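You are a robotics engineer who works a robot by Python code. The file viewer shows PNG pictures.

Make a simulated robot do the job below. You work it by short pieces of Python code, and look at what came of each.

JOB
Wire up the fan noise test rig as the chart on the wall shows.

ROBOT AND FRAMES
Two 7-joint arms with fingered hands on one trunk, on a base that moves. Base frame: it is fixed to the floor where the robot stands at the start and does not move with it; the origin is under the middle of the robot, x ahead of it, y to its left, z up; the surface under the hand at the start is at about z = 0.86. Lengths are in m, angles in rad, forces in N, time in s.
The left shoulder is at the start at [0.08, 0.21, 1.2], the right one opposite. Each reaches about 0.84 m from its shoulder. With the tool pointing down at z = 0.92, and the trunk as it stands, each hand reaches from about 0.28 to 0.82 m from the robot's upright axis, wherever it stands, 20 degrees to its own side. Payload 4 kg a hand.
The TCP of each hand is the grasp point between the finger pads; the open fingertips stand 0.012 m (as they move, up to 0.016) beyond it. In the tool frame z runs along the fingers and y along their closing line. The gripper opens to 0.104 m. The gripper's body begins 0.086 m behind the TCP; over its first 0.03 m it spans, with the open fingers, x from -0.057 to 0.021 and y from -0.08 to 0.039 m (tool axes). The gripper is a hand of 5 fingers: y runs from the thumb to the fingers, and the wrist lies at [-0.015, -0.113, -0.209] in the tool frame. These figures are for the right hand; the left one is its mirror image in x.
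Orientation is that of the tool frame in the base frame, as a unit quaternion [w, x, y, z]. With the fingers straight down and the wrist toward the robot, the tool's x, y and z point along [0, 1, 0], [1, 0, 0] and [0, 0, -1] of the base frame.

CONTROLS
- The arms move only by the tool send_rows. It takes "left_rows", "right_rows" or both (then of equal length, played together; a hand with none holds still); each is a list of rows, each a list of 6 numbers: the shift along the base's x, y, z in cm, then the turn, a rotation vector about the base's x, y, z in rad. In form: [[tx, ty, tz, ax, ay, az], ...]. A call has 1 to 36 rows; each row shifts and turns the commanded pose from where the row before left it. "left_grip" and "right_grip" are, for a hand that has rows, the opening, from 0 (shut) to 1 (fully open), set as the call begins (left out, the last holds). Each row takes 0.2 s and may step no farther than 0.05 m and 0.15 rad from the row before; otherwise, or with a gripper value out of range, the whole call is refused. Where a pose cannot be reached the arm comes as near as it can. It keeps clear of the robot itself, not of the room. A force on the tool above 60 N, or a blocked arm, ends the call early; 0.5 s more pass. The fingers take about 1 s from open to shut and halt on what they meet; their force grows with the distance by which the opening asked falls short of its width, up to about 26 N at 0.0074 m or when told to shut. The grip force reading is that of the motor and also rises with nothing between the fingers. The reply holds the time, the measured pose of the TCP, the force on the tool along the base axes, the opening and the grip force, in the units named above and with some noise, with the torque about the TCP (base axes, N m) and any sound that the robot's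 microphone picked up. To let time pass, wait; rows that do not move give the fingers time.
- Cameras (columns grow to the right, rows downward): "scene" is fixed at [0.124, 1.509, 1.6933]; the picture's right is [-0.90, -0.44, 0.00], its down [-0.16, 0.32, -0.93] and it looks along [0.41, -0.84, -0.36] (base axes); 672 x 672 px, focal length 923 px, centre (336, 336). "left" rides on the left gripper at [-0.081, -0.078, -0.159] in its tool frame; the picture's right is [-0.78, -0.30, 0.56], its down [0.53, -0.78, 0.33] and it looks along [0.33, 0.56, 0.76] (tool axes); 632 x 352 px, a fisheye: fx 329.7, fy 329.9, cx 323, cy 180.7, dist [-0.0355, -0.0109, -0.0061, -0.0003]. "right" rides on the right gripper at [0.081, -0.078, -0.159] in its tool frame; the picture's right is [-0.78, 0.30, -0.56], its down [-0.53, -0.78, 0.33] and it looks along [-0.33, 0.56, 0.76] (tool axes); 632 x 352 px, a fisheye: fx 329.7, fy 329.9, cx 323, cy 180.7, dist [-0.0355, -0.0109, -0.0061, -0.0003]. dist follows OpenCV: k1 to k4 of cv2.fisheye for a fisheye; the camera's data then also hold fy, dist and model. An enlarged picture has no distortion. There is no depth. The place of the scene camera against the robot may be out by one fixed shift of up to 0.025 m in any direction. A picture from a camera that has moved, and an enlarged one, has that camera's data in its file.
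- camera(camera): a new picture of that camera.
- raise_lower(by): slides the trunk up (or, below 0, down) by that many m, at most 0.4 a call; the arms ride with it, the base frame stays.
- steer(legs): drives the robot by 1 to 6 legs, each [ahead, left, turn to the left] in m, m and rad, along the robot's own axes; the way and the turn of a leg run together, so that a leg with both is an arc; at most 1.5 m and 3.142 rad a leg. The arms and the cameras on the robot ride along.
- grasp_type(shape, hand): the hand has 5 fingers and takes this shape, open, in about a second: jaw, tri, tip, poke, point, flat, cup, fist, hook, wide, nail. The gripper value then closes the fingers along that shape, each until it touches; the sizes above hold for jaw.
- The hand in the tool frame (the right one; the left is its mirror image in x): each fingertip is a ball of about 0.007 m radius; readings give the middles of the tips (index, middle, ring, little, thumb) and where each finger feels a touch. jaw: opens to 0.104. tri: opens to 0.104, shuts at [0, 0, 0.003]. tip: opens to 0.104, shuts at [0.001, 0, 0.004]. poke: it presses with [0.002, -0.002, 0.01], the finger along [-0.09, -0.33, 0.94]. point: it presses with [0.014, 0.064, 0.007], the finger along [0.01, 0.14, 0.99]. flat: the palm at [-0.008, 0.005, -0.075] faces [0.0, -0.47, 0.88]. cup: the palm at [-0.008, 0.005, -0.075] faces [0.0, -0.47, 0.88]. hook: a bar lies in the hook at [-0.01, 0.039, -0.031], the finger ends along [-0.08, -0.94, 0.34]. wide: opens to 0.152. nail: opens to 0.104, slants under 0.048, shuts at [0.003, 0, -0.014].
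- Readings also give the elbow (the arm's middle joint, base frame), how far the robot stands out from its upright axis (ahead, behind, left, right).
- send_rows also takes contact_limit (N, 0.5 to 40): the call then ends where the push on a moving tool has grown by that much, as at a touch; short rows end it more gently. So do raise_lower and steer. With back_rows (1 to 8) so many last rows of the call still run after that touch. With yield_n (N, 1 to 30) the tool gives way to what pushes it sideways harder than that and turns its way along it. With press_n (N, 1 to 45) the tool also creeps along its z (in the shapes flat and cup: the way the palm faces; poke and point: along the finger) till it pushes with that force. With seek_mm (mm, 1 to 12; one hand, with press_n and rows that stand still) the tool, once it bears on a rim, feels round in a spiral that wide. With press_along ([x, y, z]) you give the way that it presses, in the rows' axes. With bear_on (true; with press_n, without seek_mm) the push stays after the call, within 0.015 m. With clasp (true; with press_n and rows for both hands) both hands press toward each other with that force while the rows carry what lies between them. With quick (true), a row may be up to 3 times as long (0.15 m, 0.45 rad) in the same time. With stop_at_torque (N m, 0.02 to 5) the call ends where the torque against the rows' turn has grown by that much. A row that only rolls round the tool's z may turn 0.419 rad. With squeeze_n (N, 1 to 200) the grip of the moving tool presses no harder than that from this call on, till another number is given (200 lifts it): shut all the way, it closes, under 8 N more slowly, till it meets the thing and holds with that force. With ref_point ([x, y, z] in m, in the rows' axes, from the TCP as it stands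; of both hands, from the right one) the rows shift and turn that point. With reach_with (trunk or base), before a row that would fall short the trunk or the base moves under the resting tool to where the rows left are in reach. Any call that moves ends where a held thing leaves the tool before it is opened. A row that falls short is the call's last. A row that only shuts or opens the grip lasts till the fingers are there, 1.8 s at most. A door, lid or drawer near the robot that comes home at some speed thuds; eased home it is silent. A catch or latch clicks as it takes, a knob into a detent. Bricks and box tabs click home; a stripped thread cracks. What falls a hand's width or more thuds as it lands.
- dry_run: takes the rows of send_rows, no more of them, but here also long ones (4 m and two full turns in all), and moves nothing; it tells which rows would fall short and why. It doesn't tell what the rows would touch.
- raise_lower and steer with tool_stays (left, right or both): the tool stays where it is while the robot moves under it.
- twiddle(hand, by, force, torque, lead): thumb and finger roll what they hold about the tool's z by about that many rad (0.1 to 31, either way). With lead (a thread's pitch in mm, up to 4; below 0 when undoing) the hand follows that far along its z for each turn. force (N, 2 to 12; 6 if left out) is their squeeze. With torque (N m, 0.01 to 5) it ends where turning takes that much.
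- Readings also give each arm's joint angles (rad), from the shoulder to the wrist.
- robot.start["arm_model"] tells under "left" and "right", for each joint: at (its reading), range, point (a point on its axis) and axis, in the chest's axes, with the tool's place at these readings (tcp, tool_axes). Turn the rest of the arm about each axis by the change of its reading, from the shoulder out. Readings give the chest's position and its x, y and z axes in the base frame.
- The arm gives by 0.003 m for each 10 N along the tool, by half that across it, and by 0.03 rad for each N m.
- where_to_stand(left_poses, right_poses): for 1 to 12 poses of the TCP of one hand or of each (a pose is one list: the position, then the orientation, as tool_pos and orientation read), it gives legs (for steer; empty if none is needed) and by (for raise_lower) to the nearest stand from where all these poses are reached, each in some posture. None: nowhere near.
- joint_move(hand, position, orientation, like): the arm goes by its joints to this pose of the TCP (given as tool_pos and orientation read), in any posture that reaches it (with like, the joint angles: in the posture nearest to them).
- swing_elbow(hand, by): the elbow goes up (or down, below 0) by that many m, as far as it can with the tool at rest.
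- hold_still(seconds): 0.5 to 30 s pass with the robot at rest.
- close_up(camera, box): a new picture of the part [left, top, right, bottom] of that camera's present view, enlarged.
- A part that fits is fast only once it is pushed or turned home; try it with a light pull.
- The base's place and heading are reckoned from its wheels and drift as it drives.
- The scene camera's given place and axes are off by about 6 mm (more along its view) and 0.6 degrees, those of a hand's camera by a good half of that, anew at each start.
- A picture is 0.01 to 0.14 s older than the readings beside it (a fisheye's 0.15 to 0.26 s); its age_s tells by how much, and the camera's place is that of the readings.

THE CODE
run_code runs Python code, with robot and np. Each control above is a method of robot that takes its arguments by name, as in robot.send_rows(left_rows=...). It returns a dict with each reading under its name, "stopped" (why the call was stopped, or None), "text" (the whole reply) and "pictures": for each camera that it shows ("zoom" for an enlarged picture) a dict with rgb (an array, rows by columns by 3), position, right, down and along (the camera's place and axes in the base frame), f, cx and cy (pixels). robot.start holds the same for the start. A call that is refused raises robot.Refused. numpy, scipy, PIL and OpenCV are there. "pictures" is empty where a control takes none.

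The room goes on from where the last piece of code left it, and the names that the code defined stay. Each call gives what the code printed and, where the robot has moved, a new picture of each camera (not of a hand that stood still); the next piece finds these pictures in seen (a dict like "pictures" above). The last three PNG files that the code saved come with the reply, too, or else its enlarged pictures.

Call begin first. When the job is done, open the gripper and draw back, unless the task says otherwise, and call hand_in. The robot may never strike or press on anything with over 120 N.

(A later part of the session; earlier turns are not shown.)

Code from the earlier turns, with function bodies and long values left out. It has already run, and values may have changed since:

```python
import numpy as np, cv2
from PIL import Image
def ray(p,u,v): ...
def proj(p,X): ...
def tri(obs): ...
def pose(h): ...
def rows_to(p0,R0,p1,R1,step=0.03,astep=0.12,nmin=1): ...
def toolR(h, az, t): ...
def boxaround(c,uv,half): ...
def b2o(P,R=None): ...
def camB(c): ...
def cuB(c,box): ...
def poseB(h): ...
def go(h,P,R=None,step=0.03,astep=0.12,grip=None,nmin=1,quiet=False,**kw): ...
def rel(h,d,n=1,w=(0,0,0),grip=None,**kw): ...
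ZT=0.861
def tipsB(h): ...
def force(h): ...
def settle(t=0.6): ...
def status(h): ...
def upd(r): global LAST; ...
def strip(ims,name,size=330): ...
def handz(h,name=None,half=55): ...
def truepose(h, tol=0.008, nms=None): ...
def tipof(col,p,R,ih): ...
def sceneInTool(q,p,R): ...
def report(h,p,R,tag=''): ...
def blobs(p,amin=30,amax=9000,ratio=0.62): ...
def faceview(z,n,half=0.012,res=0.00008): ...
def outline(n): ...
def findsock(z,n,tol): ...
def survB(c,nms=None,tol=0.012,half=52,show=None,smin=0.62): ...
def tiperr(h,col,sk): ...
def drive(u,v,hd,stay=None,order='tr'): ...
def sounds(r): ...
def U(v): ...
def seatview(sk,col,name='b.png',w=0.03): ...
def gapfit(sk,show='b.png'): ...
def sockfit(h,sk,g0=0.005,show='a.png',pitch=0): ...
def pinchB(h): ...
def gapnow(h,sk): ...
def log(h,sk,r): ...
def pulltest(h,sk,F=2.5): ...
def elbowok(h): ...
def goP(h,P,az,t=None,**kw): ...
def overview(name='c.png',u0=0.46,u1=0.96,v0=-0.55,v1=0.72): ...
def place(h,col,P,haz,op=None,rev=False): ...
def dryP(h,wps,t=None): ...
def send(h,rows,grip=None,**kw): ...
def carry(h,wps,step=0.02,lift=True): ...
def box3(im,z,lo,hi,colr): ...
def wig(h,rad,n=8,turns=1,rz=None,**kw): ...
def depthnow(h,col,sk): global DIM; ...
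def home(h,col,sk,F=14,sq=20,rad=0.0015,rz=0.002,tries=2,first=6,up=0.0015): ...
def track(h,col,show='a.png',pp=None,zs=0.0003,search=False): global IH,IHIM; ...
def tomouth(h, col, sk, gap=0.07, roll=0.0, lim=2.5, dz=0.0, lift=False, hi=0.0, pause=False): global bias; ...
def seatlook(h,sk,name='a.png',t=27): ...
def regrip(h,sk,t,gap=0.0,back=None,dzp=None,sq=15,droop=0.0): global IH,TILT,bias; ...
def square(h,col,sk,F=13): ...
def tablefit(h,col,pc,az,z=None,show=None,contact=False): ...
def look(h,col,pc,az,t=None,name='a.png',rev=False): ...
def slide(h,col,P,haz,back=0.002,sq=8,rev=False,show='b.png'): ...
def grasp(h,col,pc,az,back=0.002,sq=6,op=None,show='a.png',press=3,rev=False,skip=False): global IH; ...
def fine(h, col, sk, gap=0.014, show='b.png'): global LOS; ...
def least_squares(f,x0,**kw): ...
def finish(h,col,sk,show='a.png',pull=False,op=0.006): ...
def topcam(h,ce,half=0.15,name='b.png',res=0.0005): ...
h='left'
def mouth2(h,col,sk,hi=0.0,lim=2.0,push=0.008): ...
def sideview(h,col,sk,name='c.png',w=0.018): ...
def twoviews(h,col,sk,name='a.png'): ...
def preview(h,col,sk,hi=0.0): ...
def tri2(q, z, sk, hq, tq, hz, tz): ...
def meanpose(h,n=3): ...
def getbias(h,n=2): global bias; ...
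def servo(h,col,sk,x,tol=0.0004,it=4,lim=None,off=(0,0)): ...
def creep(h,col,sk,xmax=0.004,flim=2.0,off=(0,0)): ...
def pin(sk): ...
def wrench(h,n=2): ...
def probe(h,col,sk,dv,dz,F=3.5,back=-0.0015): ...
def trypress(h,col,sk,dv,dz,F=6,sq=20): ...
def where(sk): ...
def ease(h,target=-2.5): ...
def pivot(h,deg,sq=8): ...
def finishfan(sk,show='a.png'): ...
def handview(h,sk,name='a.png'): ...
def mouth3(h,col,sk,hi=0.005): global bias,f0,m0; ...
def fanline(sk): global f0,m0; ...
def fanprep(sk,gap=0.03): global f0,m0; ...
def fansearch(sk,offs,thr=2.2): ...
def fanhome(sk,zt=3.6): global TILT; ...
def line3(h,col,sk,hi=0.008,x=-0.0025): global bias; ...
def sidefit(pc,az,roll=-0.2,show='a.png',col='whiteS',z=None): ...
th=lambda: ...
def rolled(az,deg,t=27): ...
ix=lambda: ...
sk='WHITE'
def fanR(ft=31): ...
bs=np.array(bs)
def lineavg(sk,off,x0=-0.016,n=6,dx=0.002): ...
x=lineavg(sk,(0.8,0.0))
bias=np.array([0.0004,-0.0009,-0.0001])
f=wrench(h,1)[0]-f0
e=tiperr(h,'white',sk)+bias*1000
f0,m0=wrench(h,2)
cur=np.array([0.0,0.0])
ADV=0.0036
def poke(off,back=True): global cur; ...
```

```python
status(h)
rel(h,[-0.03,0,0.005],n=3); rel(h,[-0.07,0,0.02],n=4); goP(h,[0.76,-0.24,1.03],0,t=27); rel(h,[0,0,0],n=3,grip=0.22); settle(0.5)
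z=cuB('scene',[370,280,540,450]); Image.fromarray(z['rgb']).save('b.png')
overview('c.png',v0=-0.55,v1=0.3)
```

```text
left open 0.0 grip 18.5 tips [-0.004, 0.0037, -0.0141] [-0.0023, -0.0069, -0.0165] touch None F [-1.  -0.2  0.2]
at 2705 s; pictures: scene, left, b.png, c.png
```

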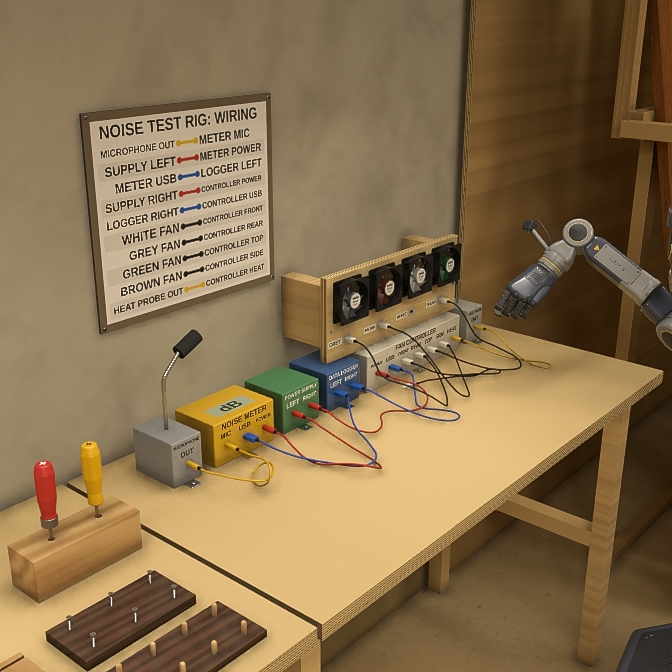

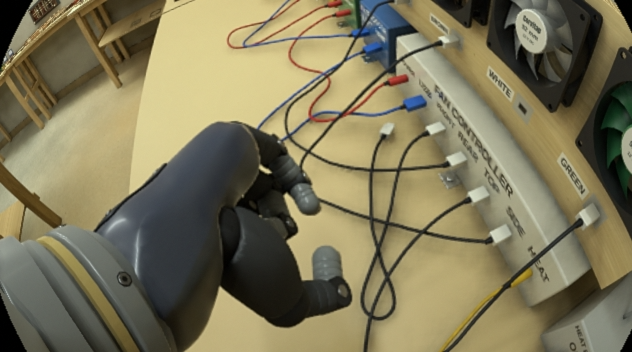

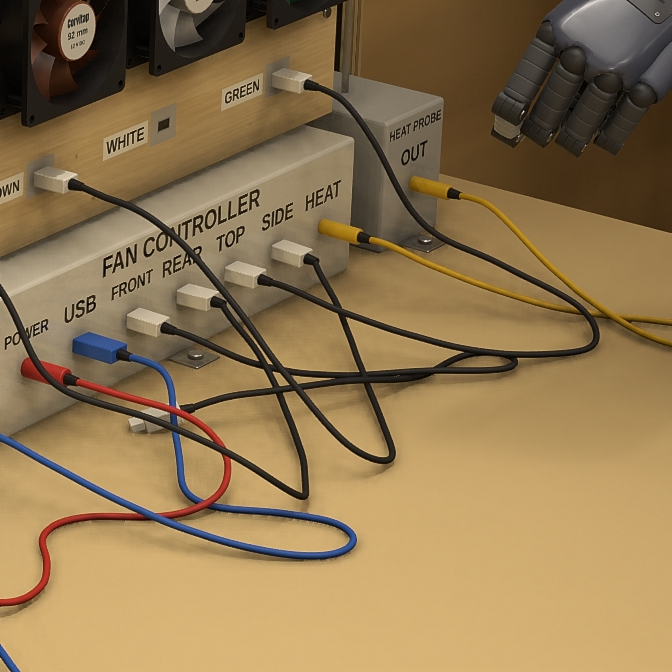

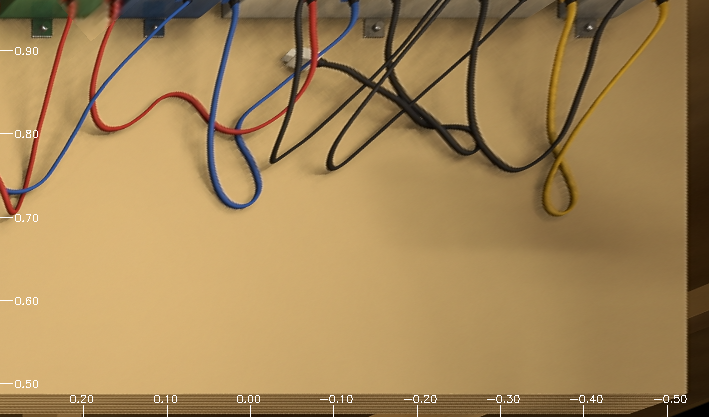

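```python
L=camB(h)
a=cuB(h,boxaround(h,proj(L,np.array([0.88,-0.10,0.87])),53)); b=cuB(h,boxaround(h,proj(L,np.array([0.82,-0.19,0.87])),53))
strip([a,b],'b.png',632)
z=cuB('scene',[392,352,492,412]); Image.fromarray(z['rgb']).save('a.png')
```

```text
at 2705 s; pictures: b.png, a.png
```

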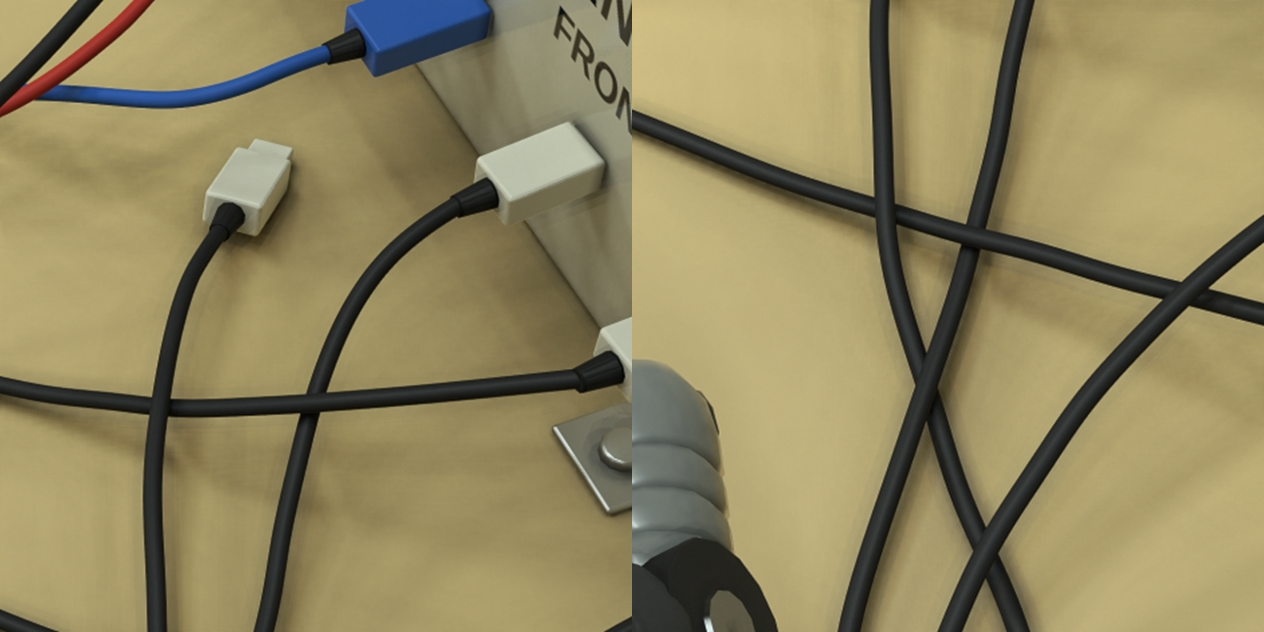

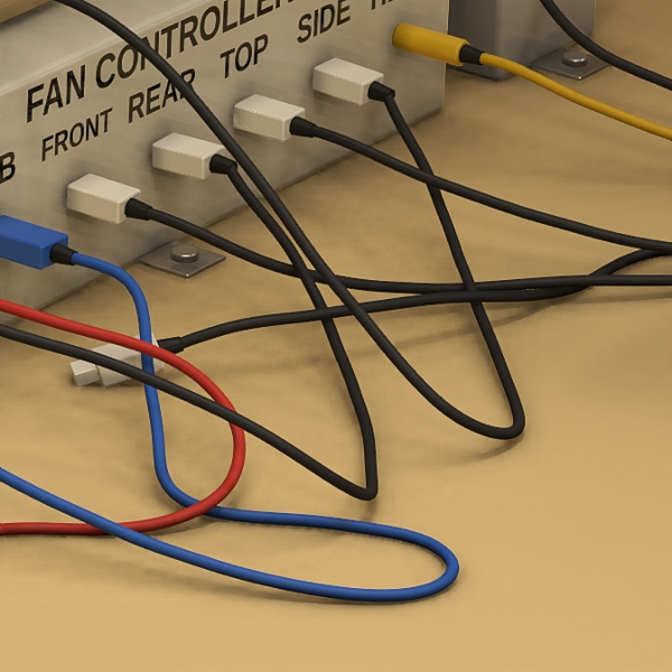

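```python
zs=z; za=a; zb=b
def tr(p1,c1,p2,c2):
    d1=ray(c1,*p1) if False else None
zh=cuB(h,boxaround(h,proj(L,np.array([0.84,-0.15,0.87])),150)); Image.fromarray(zh['rgb']).save('b.png')
zs=cuB('scene',[385,320,535,420]); Image.fromarray(zs['rgb']).save('a.png'); print(L['position'])
```

```text
[ 0.7618 -0.3205  1.2017]
at 2705 s; pictures: b.png, a.png
```

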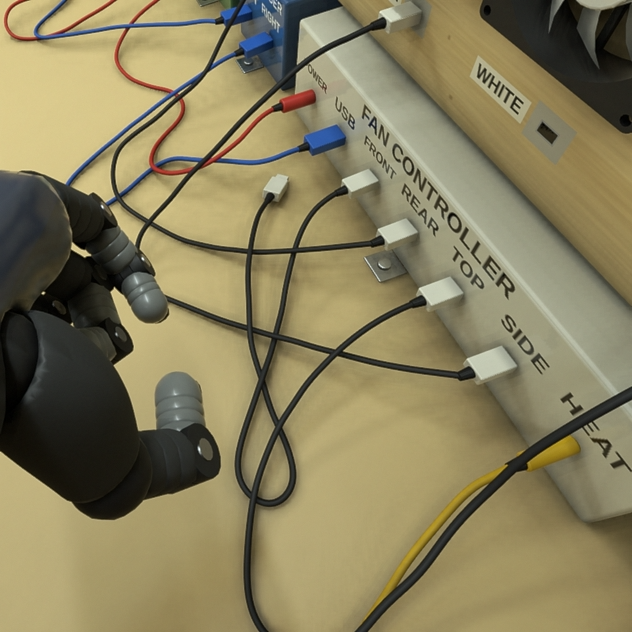

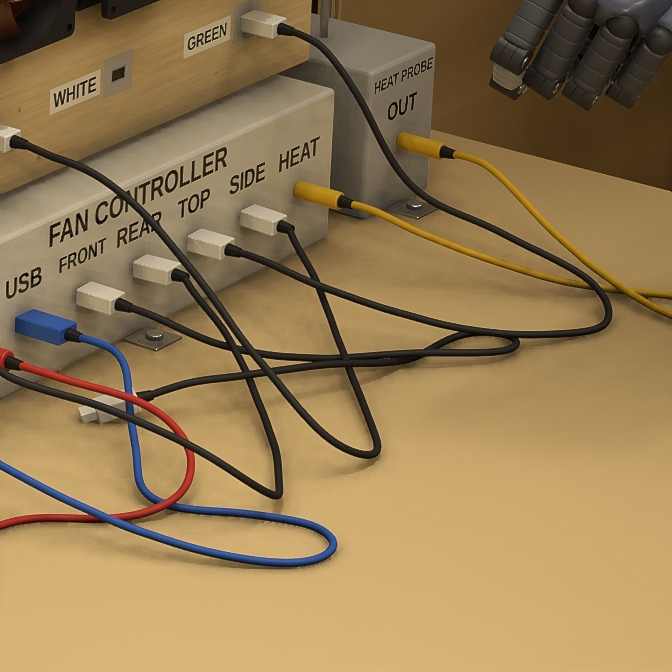

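```python
pts={'plug rear':((272,197),(140,397)),'tail x REAR':((249,252),(247,372)),'tail x SIDE':((250,330),(349,364)),'FRONTsec x REAR':((294,251),(238,349)),'FRONTsec x SIDE':((275,337),(346,357)),
'tail x FRONTsec':((262,380),(400,356)),'loop end':((272,503),(505,338)),'TOP x SIDE':((337,352),(321,290)),'blue boot':((303,148),(76,337)),'REAR bend':((118,195),(278,494)),'pin':((281,176),(84,416))}
for k,(p1,p2) in pts.items():
    X,r_=tri([(zh,*p1),(zs,*p2)]); print(k,X.round(3),'height %.0f'%((X[2]-ZT)*1000),np.round(r_,4))
```

```text
plug rear [ 0.879 -0.069  0.872] height 11 [0.0011 0.0011]
tail x REAR [ 0.843 -0.114  0.88 ] height 19 [0.0017 0.0017]
tail x SIDE [ 0.819 -0.171  0.873] height 12 [0.0006 0.0006]
FRONTsec x REAR [ 0.866 -0.132  0.883] height 22 [0.004 0.004]
FRONTsec x SIDE [ 0.831 -0.183  0.871] height 10 [0.0019 0.0019]
tail x FRONTsec [ 0.812 -0.207  0.868] height 7 [0.0008 0.0008]
loop end [ 0.79  -0.277  0.862] height 1 [0.0002 0.0002]
TOP x SIDE [ 0.862 -0.212  0.889] height 28 [0.0021 0.0021]
blue boot [ 0.91  -0.055  0.901] height 40 [0.0012 0.0012]
REAR bend [ 0.761 -0.015  0.873] height 12 [0.0023 0.0023]
pin [ 0.897 -0.045  0.865] height 4 [0.0018 0.0018]
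at 2705 s; pictures: none, as the robot has not moved
```

```python
goP(h,[0.74,-0.20,1.03],-60,t=15)
r=upd(robot.grasp_type(shape='tip',hand=h))
C=np.array([0.829,-0.142,ZT+0.0155]); Rc=toolR(h,-113,8); gt=np.array([0,0,0.003])
p0,R0=pose(h); rows=[]
for P in (C+[-0.04,0,0.12],C+[0,0,0.06],C,C+[-0.03,-0.05,0.08],np.array([0.62,-0.22,0.90])):
    p1,R1=b2o(P-Rc@gt,Rc); rows+=rows_to(p0,R0,p1,R1,step=0.08,astep=0.3); p0,R0=p1,R1
t_=robot.dry_run(left_rows=rows)['text'].split('\n')[0]; print(t_)
if 'every row' in t_:
    go(h,C+[-0.04,-0.01,0.12]-Rc@gt,Rc,grip=0.018/0.104); go(h,C+[-0.005,-0.01,0.07]-Rc@gt,Rc,step=0.015); settle(0.6); print(elbowok(h)); status(h)
    zh=cuB(h,boxaround(h,proj(camB(h),C),110)); im=zh['rgb'].copy(); u=proj(zh,C); cv2.circle(im,(int(u[0]),int(u[1])),4,(0,255,0),1); Image.fromarray(im).save('b.png')
    zs=cuB('scene',[385,300,535,420]); Image.fromarray(zs['rgb']).save('a.png')
```

```text
every row is in reach
[ 0.541  -0.2512  1.0359]
left open 0.0153 grip 0.1 tips [-0.0008, 0.0154, 0.0046] [0.0004, -0.017, 0.0026] touch None F [ 0.2  0.5 -0.2]
at 2712 s; pictures: scene, left, b.png, a.png
```

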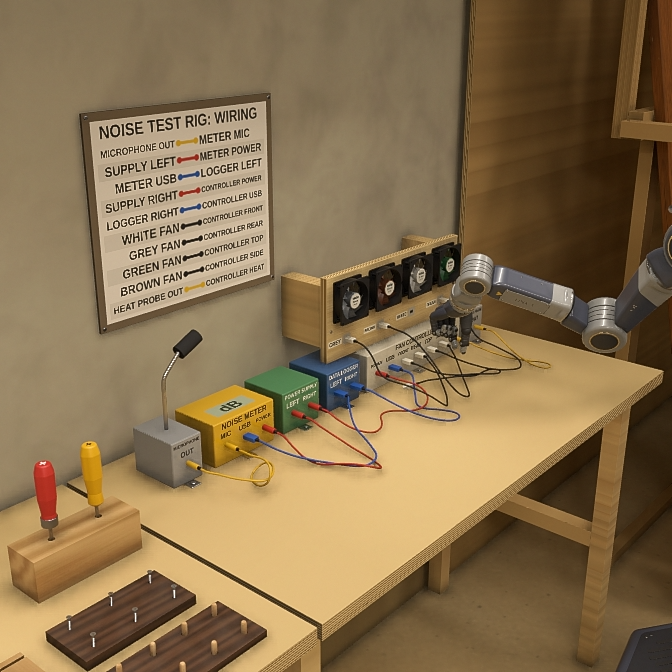

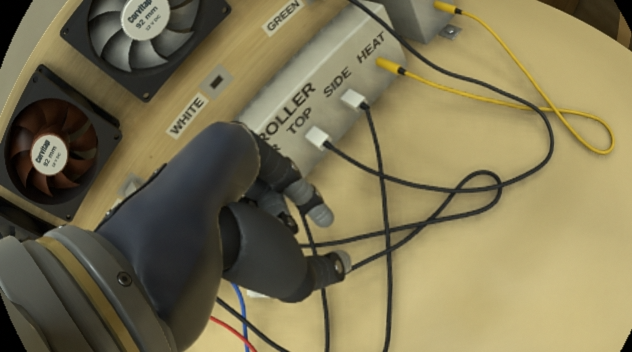

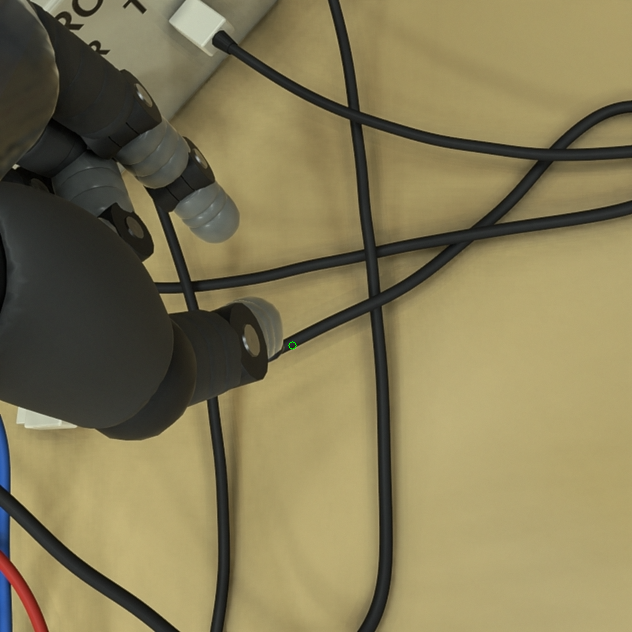

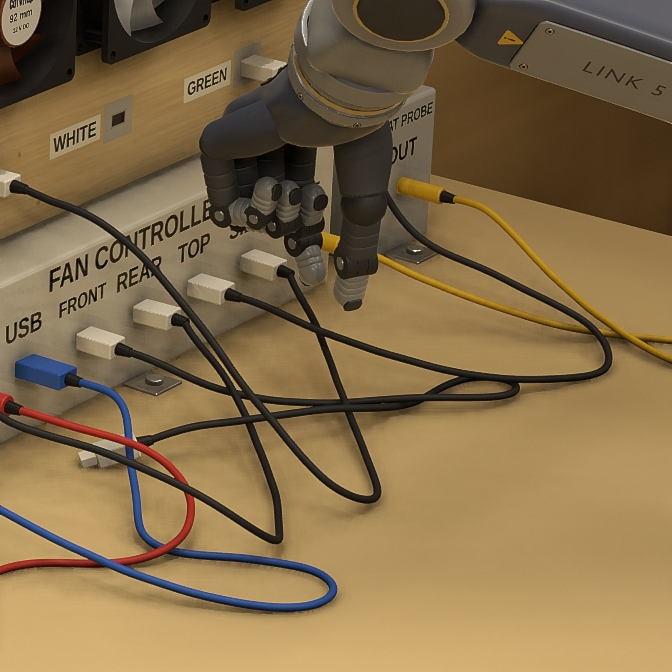

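```python
go(h,C+[0,0,0.035]-Rc@gt,Rc,step=0.012,grip=0.014/0.104); settle(0.5)
e=C-np.mean(tipsB(h),0); print(e)
r=rel(h,e+[0,0,-0.001],n=8,contact_limit=2.5); print(r['stopped']); settle(0.5); print(np.mean(tipsB(h),0)-C); status(h); print(elbowok(h))
a=handz(h); b=cuB('scene',[395,330,495,420]); strip([a,b],'b.png',600)
```

```text
[ 0.0001  0.0009 -0.0347]
None
[-0.0007  0.0004 -0.0015]
left open 0.013 grip 0.0 tips [-0.0014, 0.0138, 0.0038] [-0.0001, -0.0153, 0.0031] touch None F [-1.  -0.6  0. ]
[ 0.5238 -0.2455  1.0232]
at 2716 s; pictures: scene, left, b.png
```

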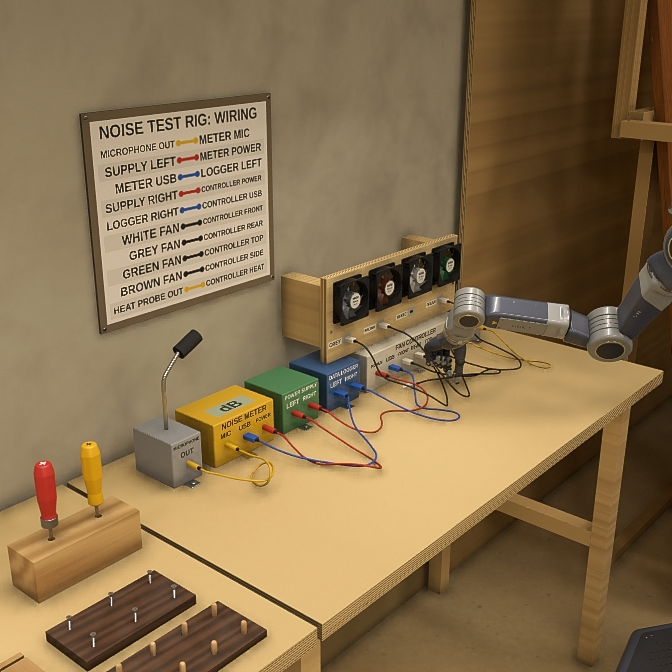

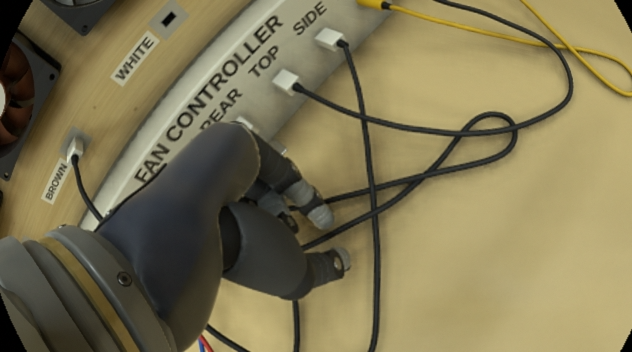

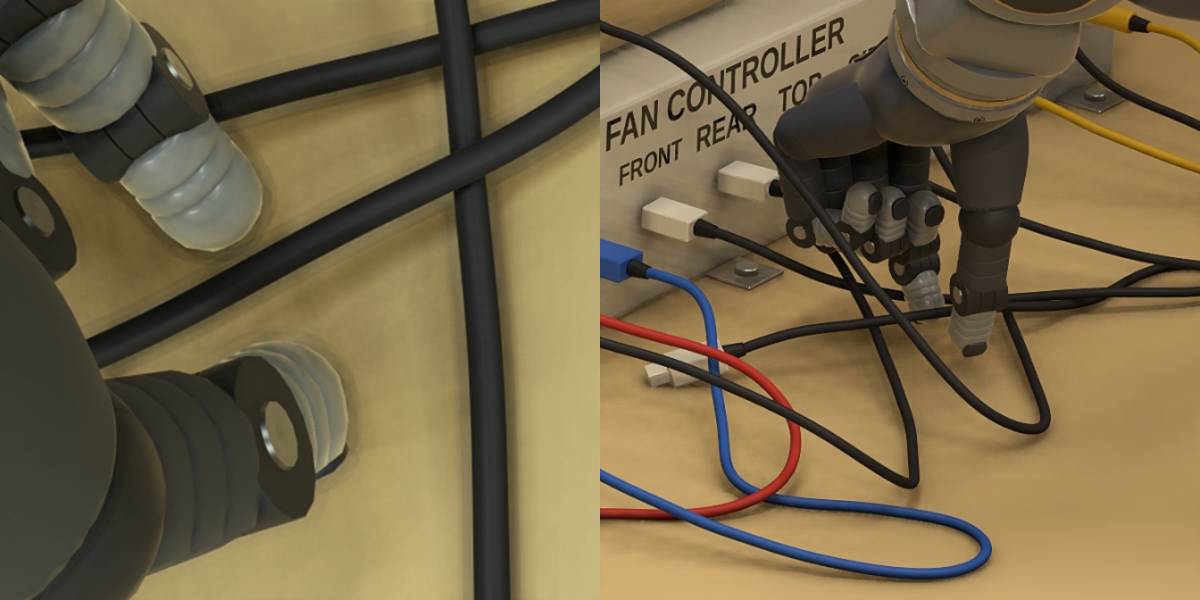

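```python
rel(h,[0,0,0.001],n=1)
rel(h,[0,0,0],n=8,grip=0.0,squeeze_n=6); status(h); a=handz(h)
r=rel(h,[-0.012,-0.022,0.035],n=6); settle(0.5); status(h)
b=cuB('scene',[395,320,505,420]); strip([a,b],'b.png',600)
```

```text
left open 0.0001 grip 5.9 tips [-0.002, 0.0053, 0.0053] [-0.0006, -0.009, 0.0042] touch None F [-0.4 -0.1  1.1]
left open 0.0001 grip 5.7 tips [-0.002, 0.0053, 0.0053] [-0.0006, -0.009, 0.0042] touch None F [ 0.1  0.3 -0.9]
at 2722 s; pictures: scene, left, b.png
```

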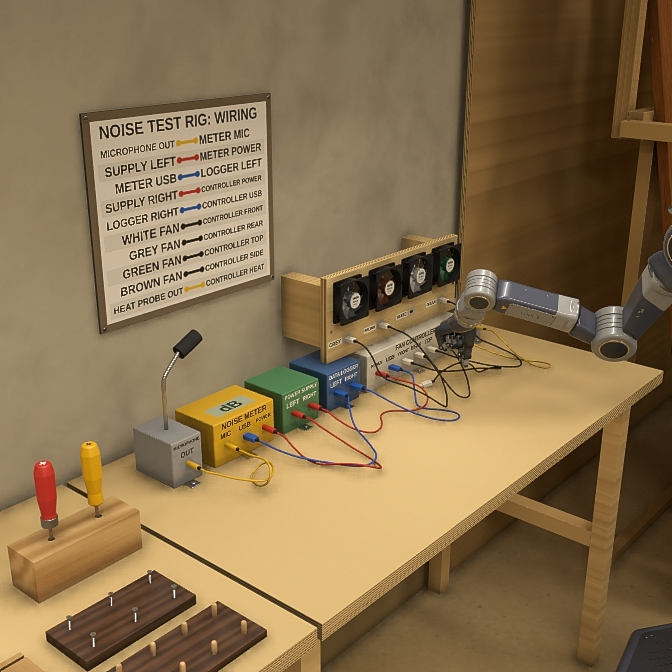

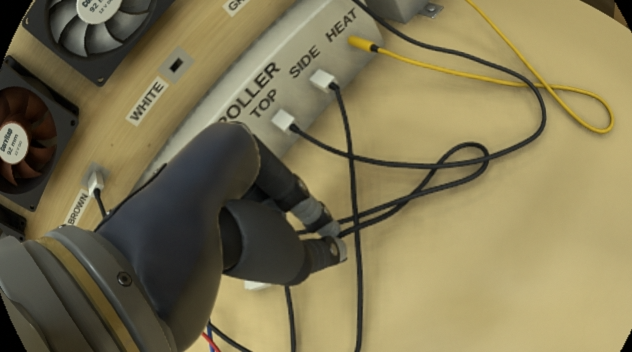

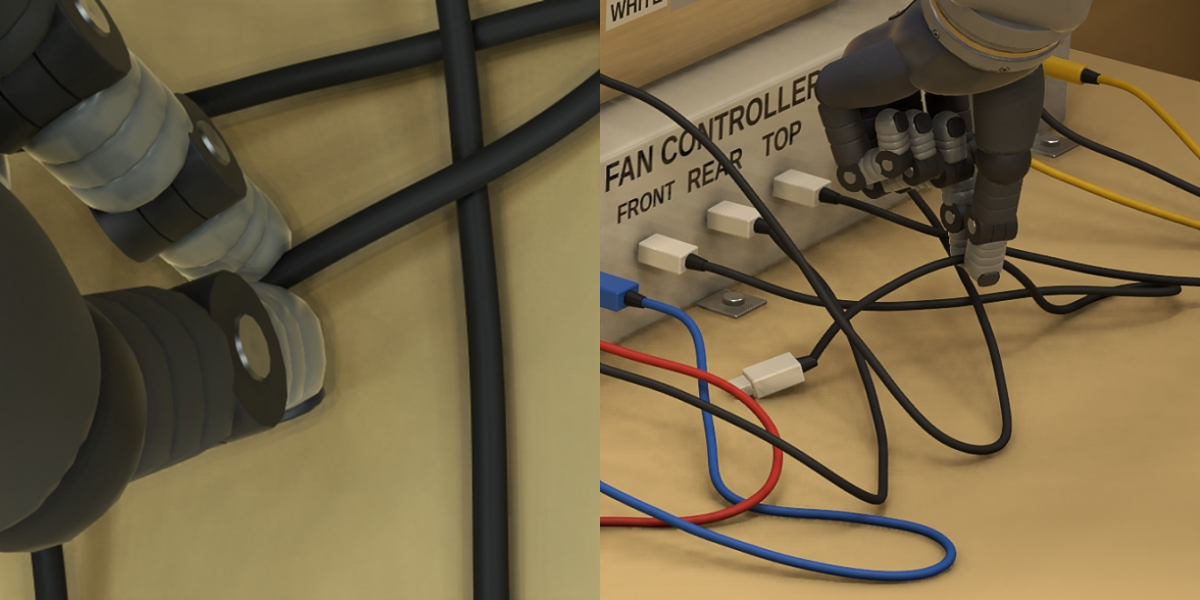

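```python
r=rel(h,[-0.005,-0.004,0.04],n=6); settle(0.5); a=cuB('scene',[395,300,515,420])
r=rel(h,[-0.02,-0.008,0.025],n=6); settle(0.5); status(h); print(np.mean(tipsB(h),0))
b=cuB('scene',[395,300,515,420]); strip([a,b],'b.png',600)
```

```text
left open 0.0001 grip 5.9 tips [-0.002, 0.0053, 0.0053] [-0.0006, -0.009, 0.0042] touch None F [-0.3 -0.3 -0.2]
[ 0.7893 -0.1756  0.9748]
at 2726 s; pictures: scene, left, b.png
```

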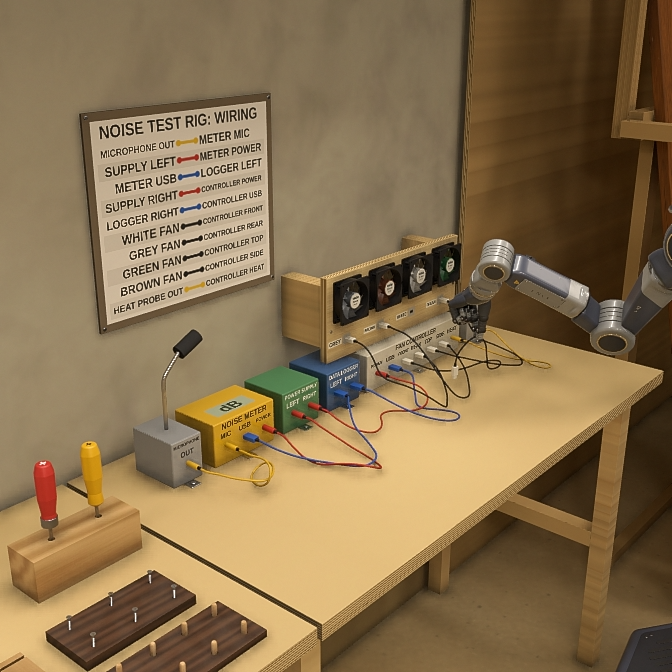

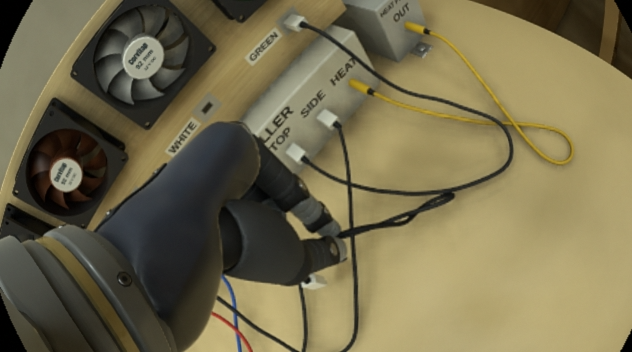

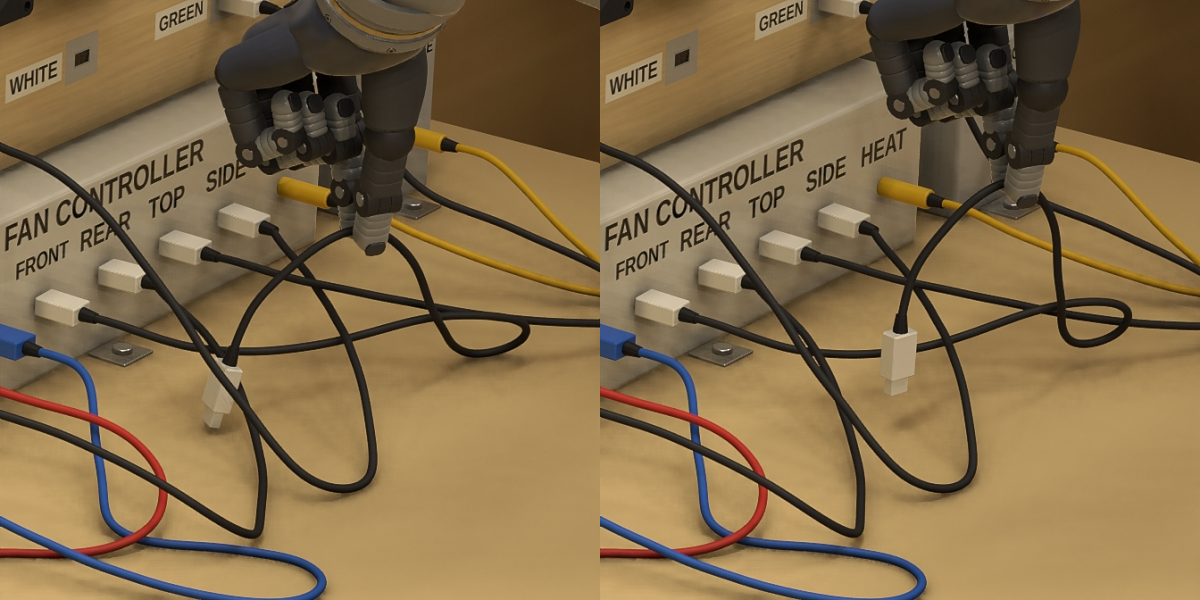

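```python
go(h,np.array([0.785,-0.19,0.998])-Rc@gt,Rc,step=0.01)
go(h,np.array([0.755,-0.31,1.0])-Rc@gt,Rc,step=0.01); settle(0.8); a=cuB('scene',[420,280,580,440])
go(h,np.array([0.66,-0.33,0.99])-Rc@gt,Rc,step=0.01); settle(0.8); status(h); print(elbowok(h))
b=cuB('scene',[420,280,600,440]); strip([a,b],'b.png',600)
```

```text
left open 0.0001 grip 6.0 tips [-0.002, 0.0053, 0.0053] [-0.0005, -0.0084, 0.0037] touch None F [ 0.1  1.1 -0.1]
[ 0.3778 -0.2733  0.9745]
at 2736 s; pictures: scene, left, b.png
```

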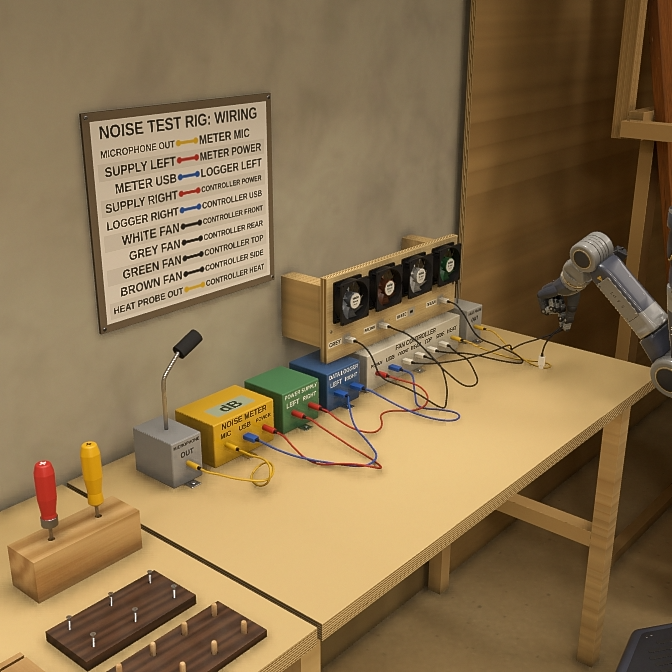

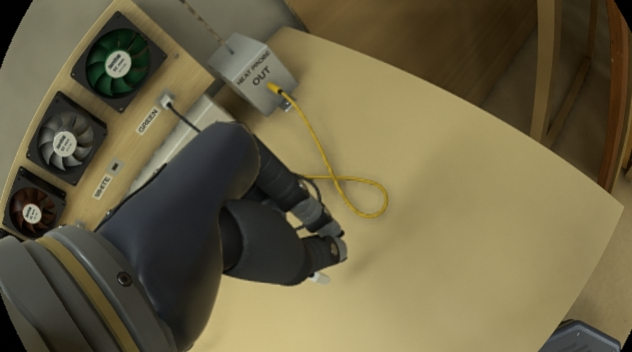

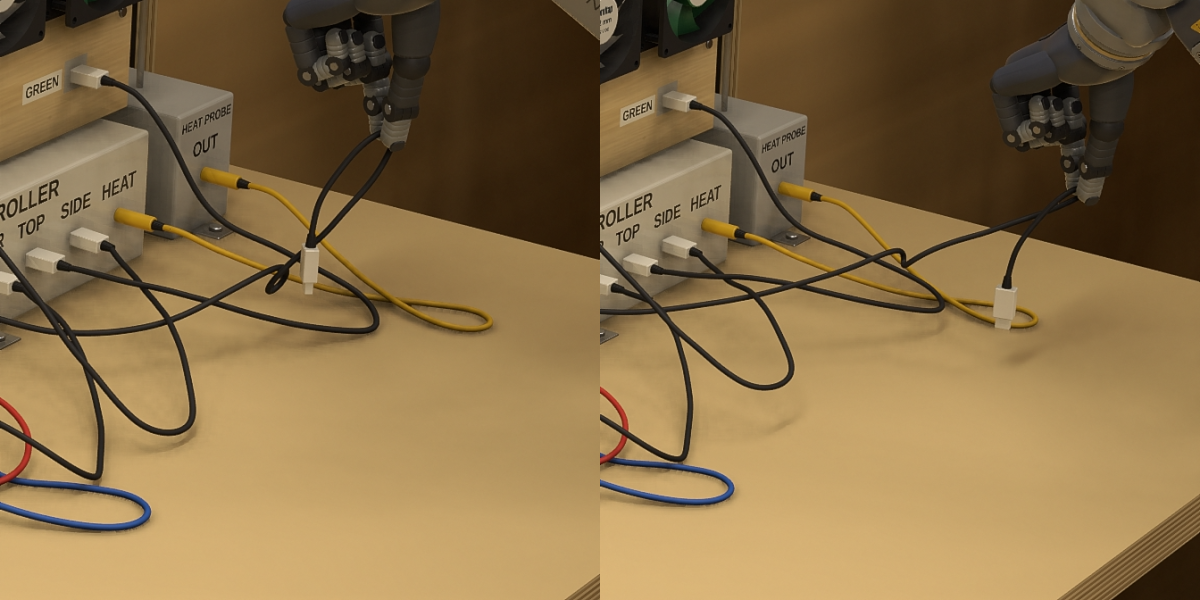

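```python
W=[np.array([0.665,-0.24,0.985]),np.array([0.645,-0.155,0.965]),np.array([0.635,-0.165,0.935]),np.array([0.615,-0.185,0.90]),np.array([0.60,-0.20,0.875])]
p0,R0=pose(h); rows=[]
for P in W:
    p1,R1=b2o(P-Rc@gt,Rc); rows+=rows_to(p0,R0,p1,R1,step=0.08,astep=0.3); p0,R0=p1,R1
t_=robot.dry_run(left_rows=rows)['text'].split('\n')[0]; print(t_)
if 'every row' in t_:
    for P in W[:2]: go(h,P-Rc@gt,Rc,step=0.01); print(elbowok(h))
    settle(0.8); status(h)
    b=cuB('scene',[420,300,580,460]); Image.fromarray(b['rgb']).save('b.png')
```

```text
every row is in reach
[ 0.4123 -0.2718  0.9738]
[ 0.4271 -0.2445  0.9771]
left open 0.0001 grip 5.9 tips [-0.002, 0.0053, 0.0053] [-0.0005, -0.0084, 0.0037] touch None F [-1.  -0.1 -0.2]
at 2742 s; pictures: scene, left, b.png
```

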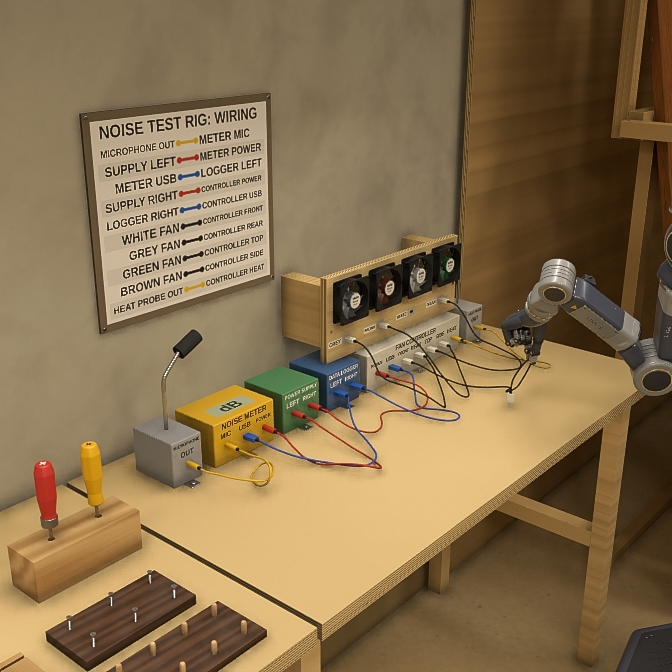

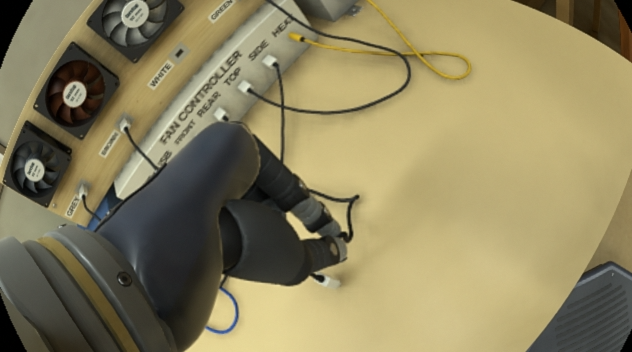

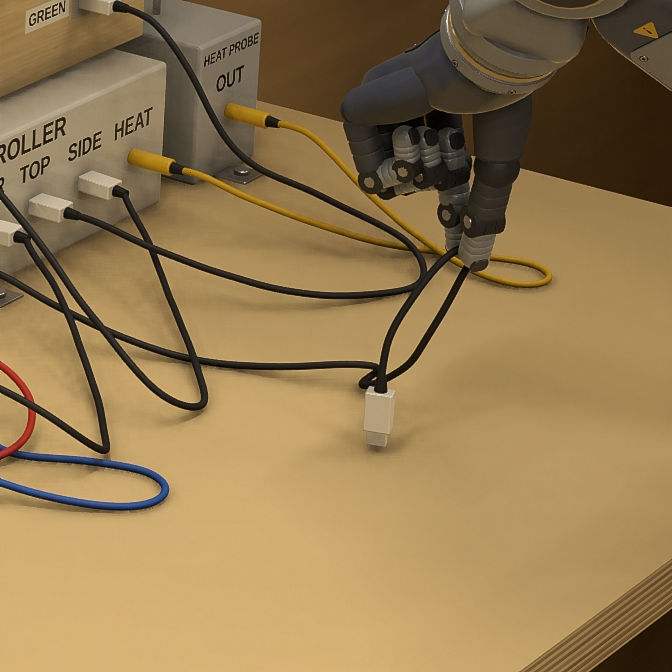

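```python
W=[np.array([0.642,-0.16,0.948]),np.array([0.635,-0.178,0.925]),np.array([0.625,-0.198,0.90]),np.array([0.618,-0.21,0.876])]
ims=[]
for P in W:
    go(h,P-Rc@gt,Rc,step=0.005); settle(0.5); print(elbowok(h),force(h)); ims.append(cuB('scene',[470,330,580,440]))
strip(ims[1:],'b.png',450)
```

```text
[ 0.3928 -0.2386  0.9658] [ 0.3397 -0.1208 -0.1   ]
[ 0.3307 -0.194   0.963 ] [ 0.1219 -0.4849  0.2   ]
[ 0.281  -0.143   0.9703] [-0.1457  0.1696  1.    ]
[ 0.2603 -0.1259  0.9812] [0.194  0.0487 0.2   ]
at 2751 s; pictures: scene, left, b.png
```

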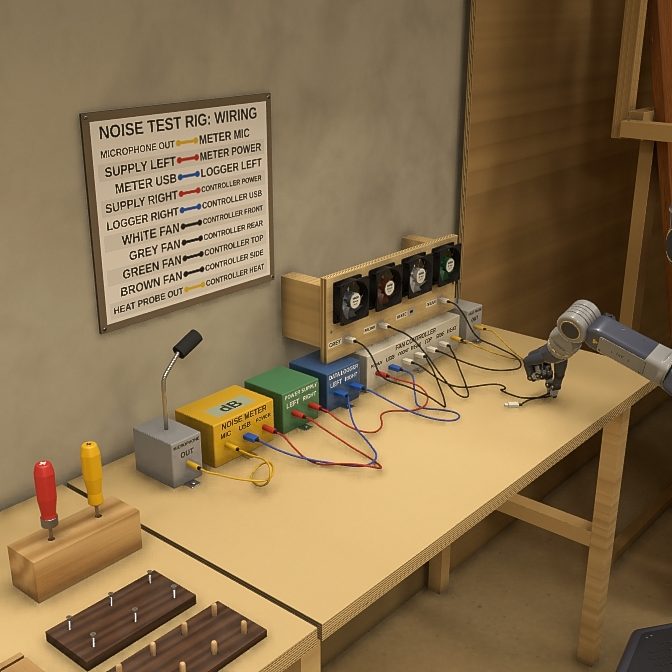

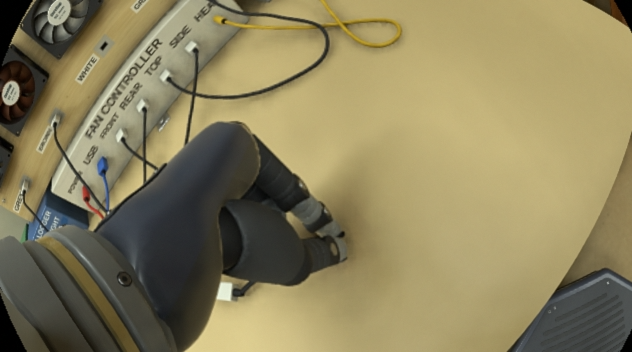

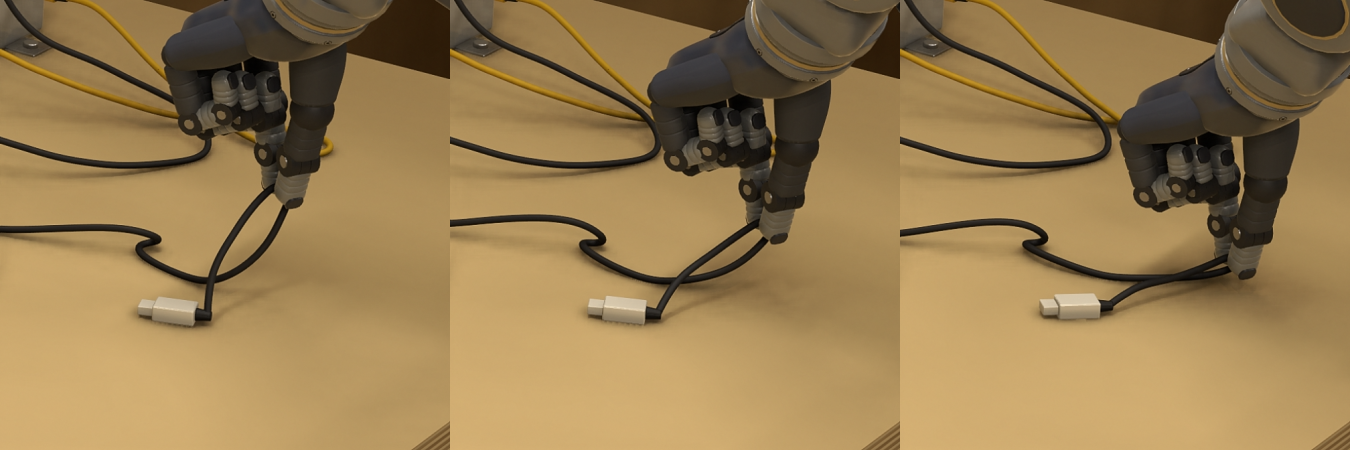

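```python
rel(h,[0,0,-0.004],n=2); rel(h,[0,0,0],n=5,grip=0.03/0.104); settle(0.5); rel(h,[0,0,0.03],n=4); rel(h,[0.01,0,0.05],n=3); settle(0.5)
b=cuB('scene',[470,330,580,440]); Image.fromarray(b['rgb']).save('b.png')
r=upd(robot.grasp_type(shape='nail',hand=h)); TILT=27
goP(h,[0.64,-0.18,0.97],-50); goP(h,[0.62,-0.15,0.95],20); settle(0.5); print(elbowok(h))
overview('c.png',v0=-0.45,v1=0.15)
```

```text
[ 0.2992 -0.2919  0.9822]
at 2765 s; pictures: scene, left, b.png, c.png
```

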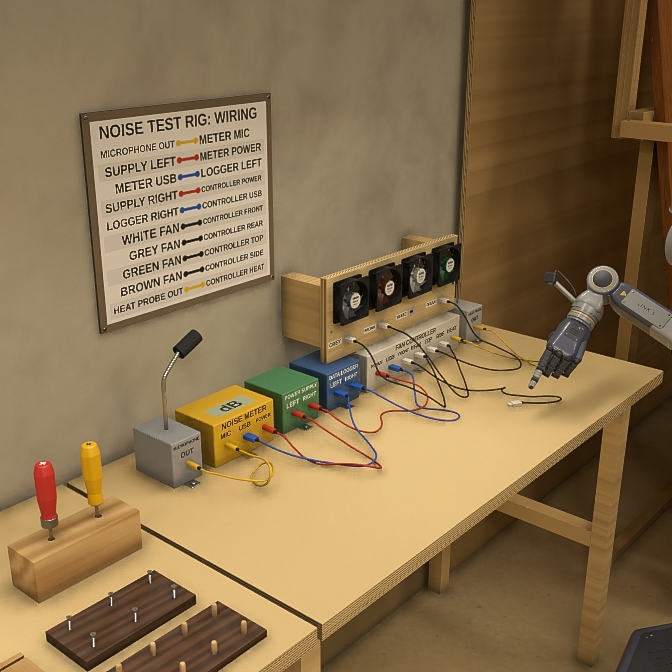

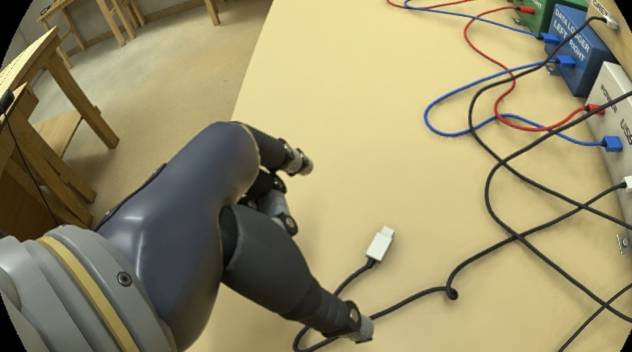

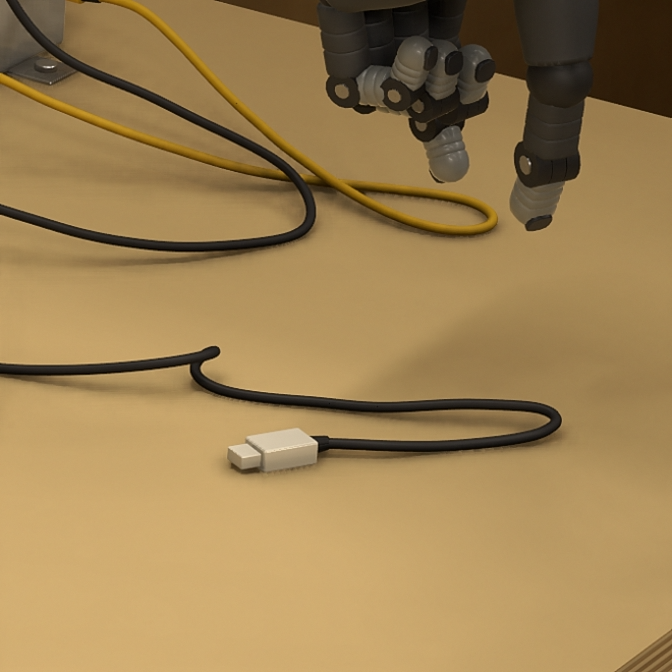

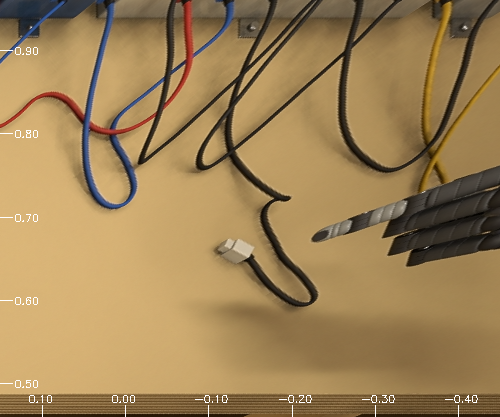

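```python
rel(h,[0,0,0],n=4,grip=0.22)
o=look(h,'white',[0.657,-0.127],63); print(o,elbowok(h))
if o is not None:
    pc,az=grasp(h,'white',*o,back=0.005,sq=10,show='b.png'); print(elbowok(h))
```

```text
go: off by [-0.0303  0.0214  0.0229] 0.727
white centre [ 0.6591 -0.1268] az 60.25 len 0.0298 wid 0.0138
look fit [ 0.6571 -0.1317  0.8653] 61.1 inl 0.81
(array([ 0.6571, -0.1317,  0.8653]), np.float64(61.098413858475766)) [ 0.3082 -0.2527  0.9677]
go: off by [-0.0326 -0.0176  0.0499] 0.694
go: off by [-0.0326 -0.0176  0.0709] 0.694
tips mid [ 0.6201 -0.1522  0.9336] want [ 0.6547 -0.1361  0.8683]
tablefit [ 0.6585 -0.1303  0.8654] 61.6 inl 0.83 rel. pinch mm [ 35.4 -21.7 -69.9]
left open 0.0 grip 10.1 tips [-0.0044, 0.0037, -0.0139] [-0.0002, -0.0075, -0.0148] touch None F [-0.6 -0.2 -0.3]
pinch stands high: 61.9 mm
tablefit [ 0.6577 -0.1313  0.8654] 60.9 inl 0.97 rel. pinch mm [ -0.4 -25.5 -57.5]
 front (fwd,left,up) mm [ 23.8 -13.1 -57.7] yaw 39.4 pitch -0.3 roll -0.0
[ 0.317  -0.2163  0.9635]
at 2783 s; pictures: scene, left, a.png, b.png
```

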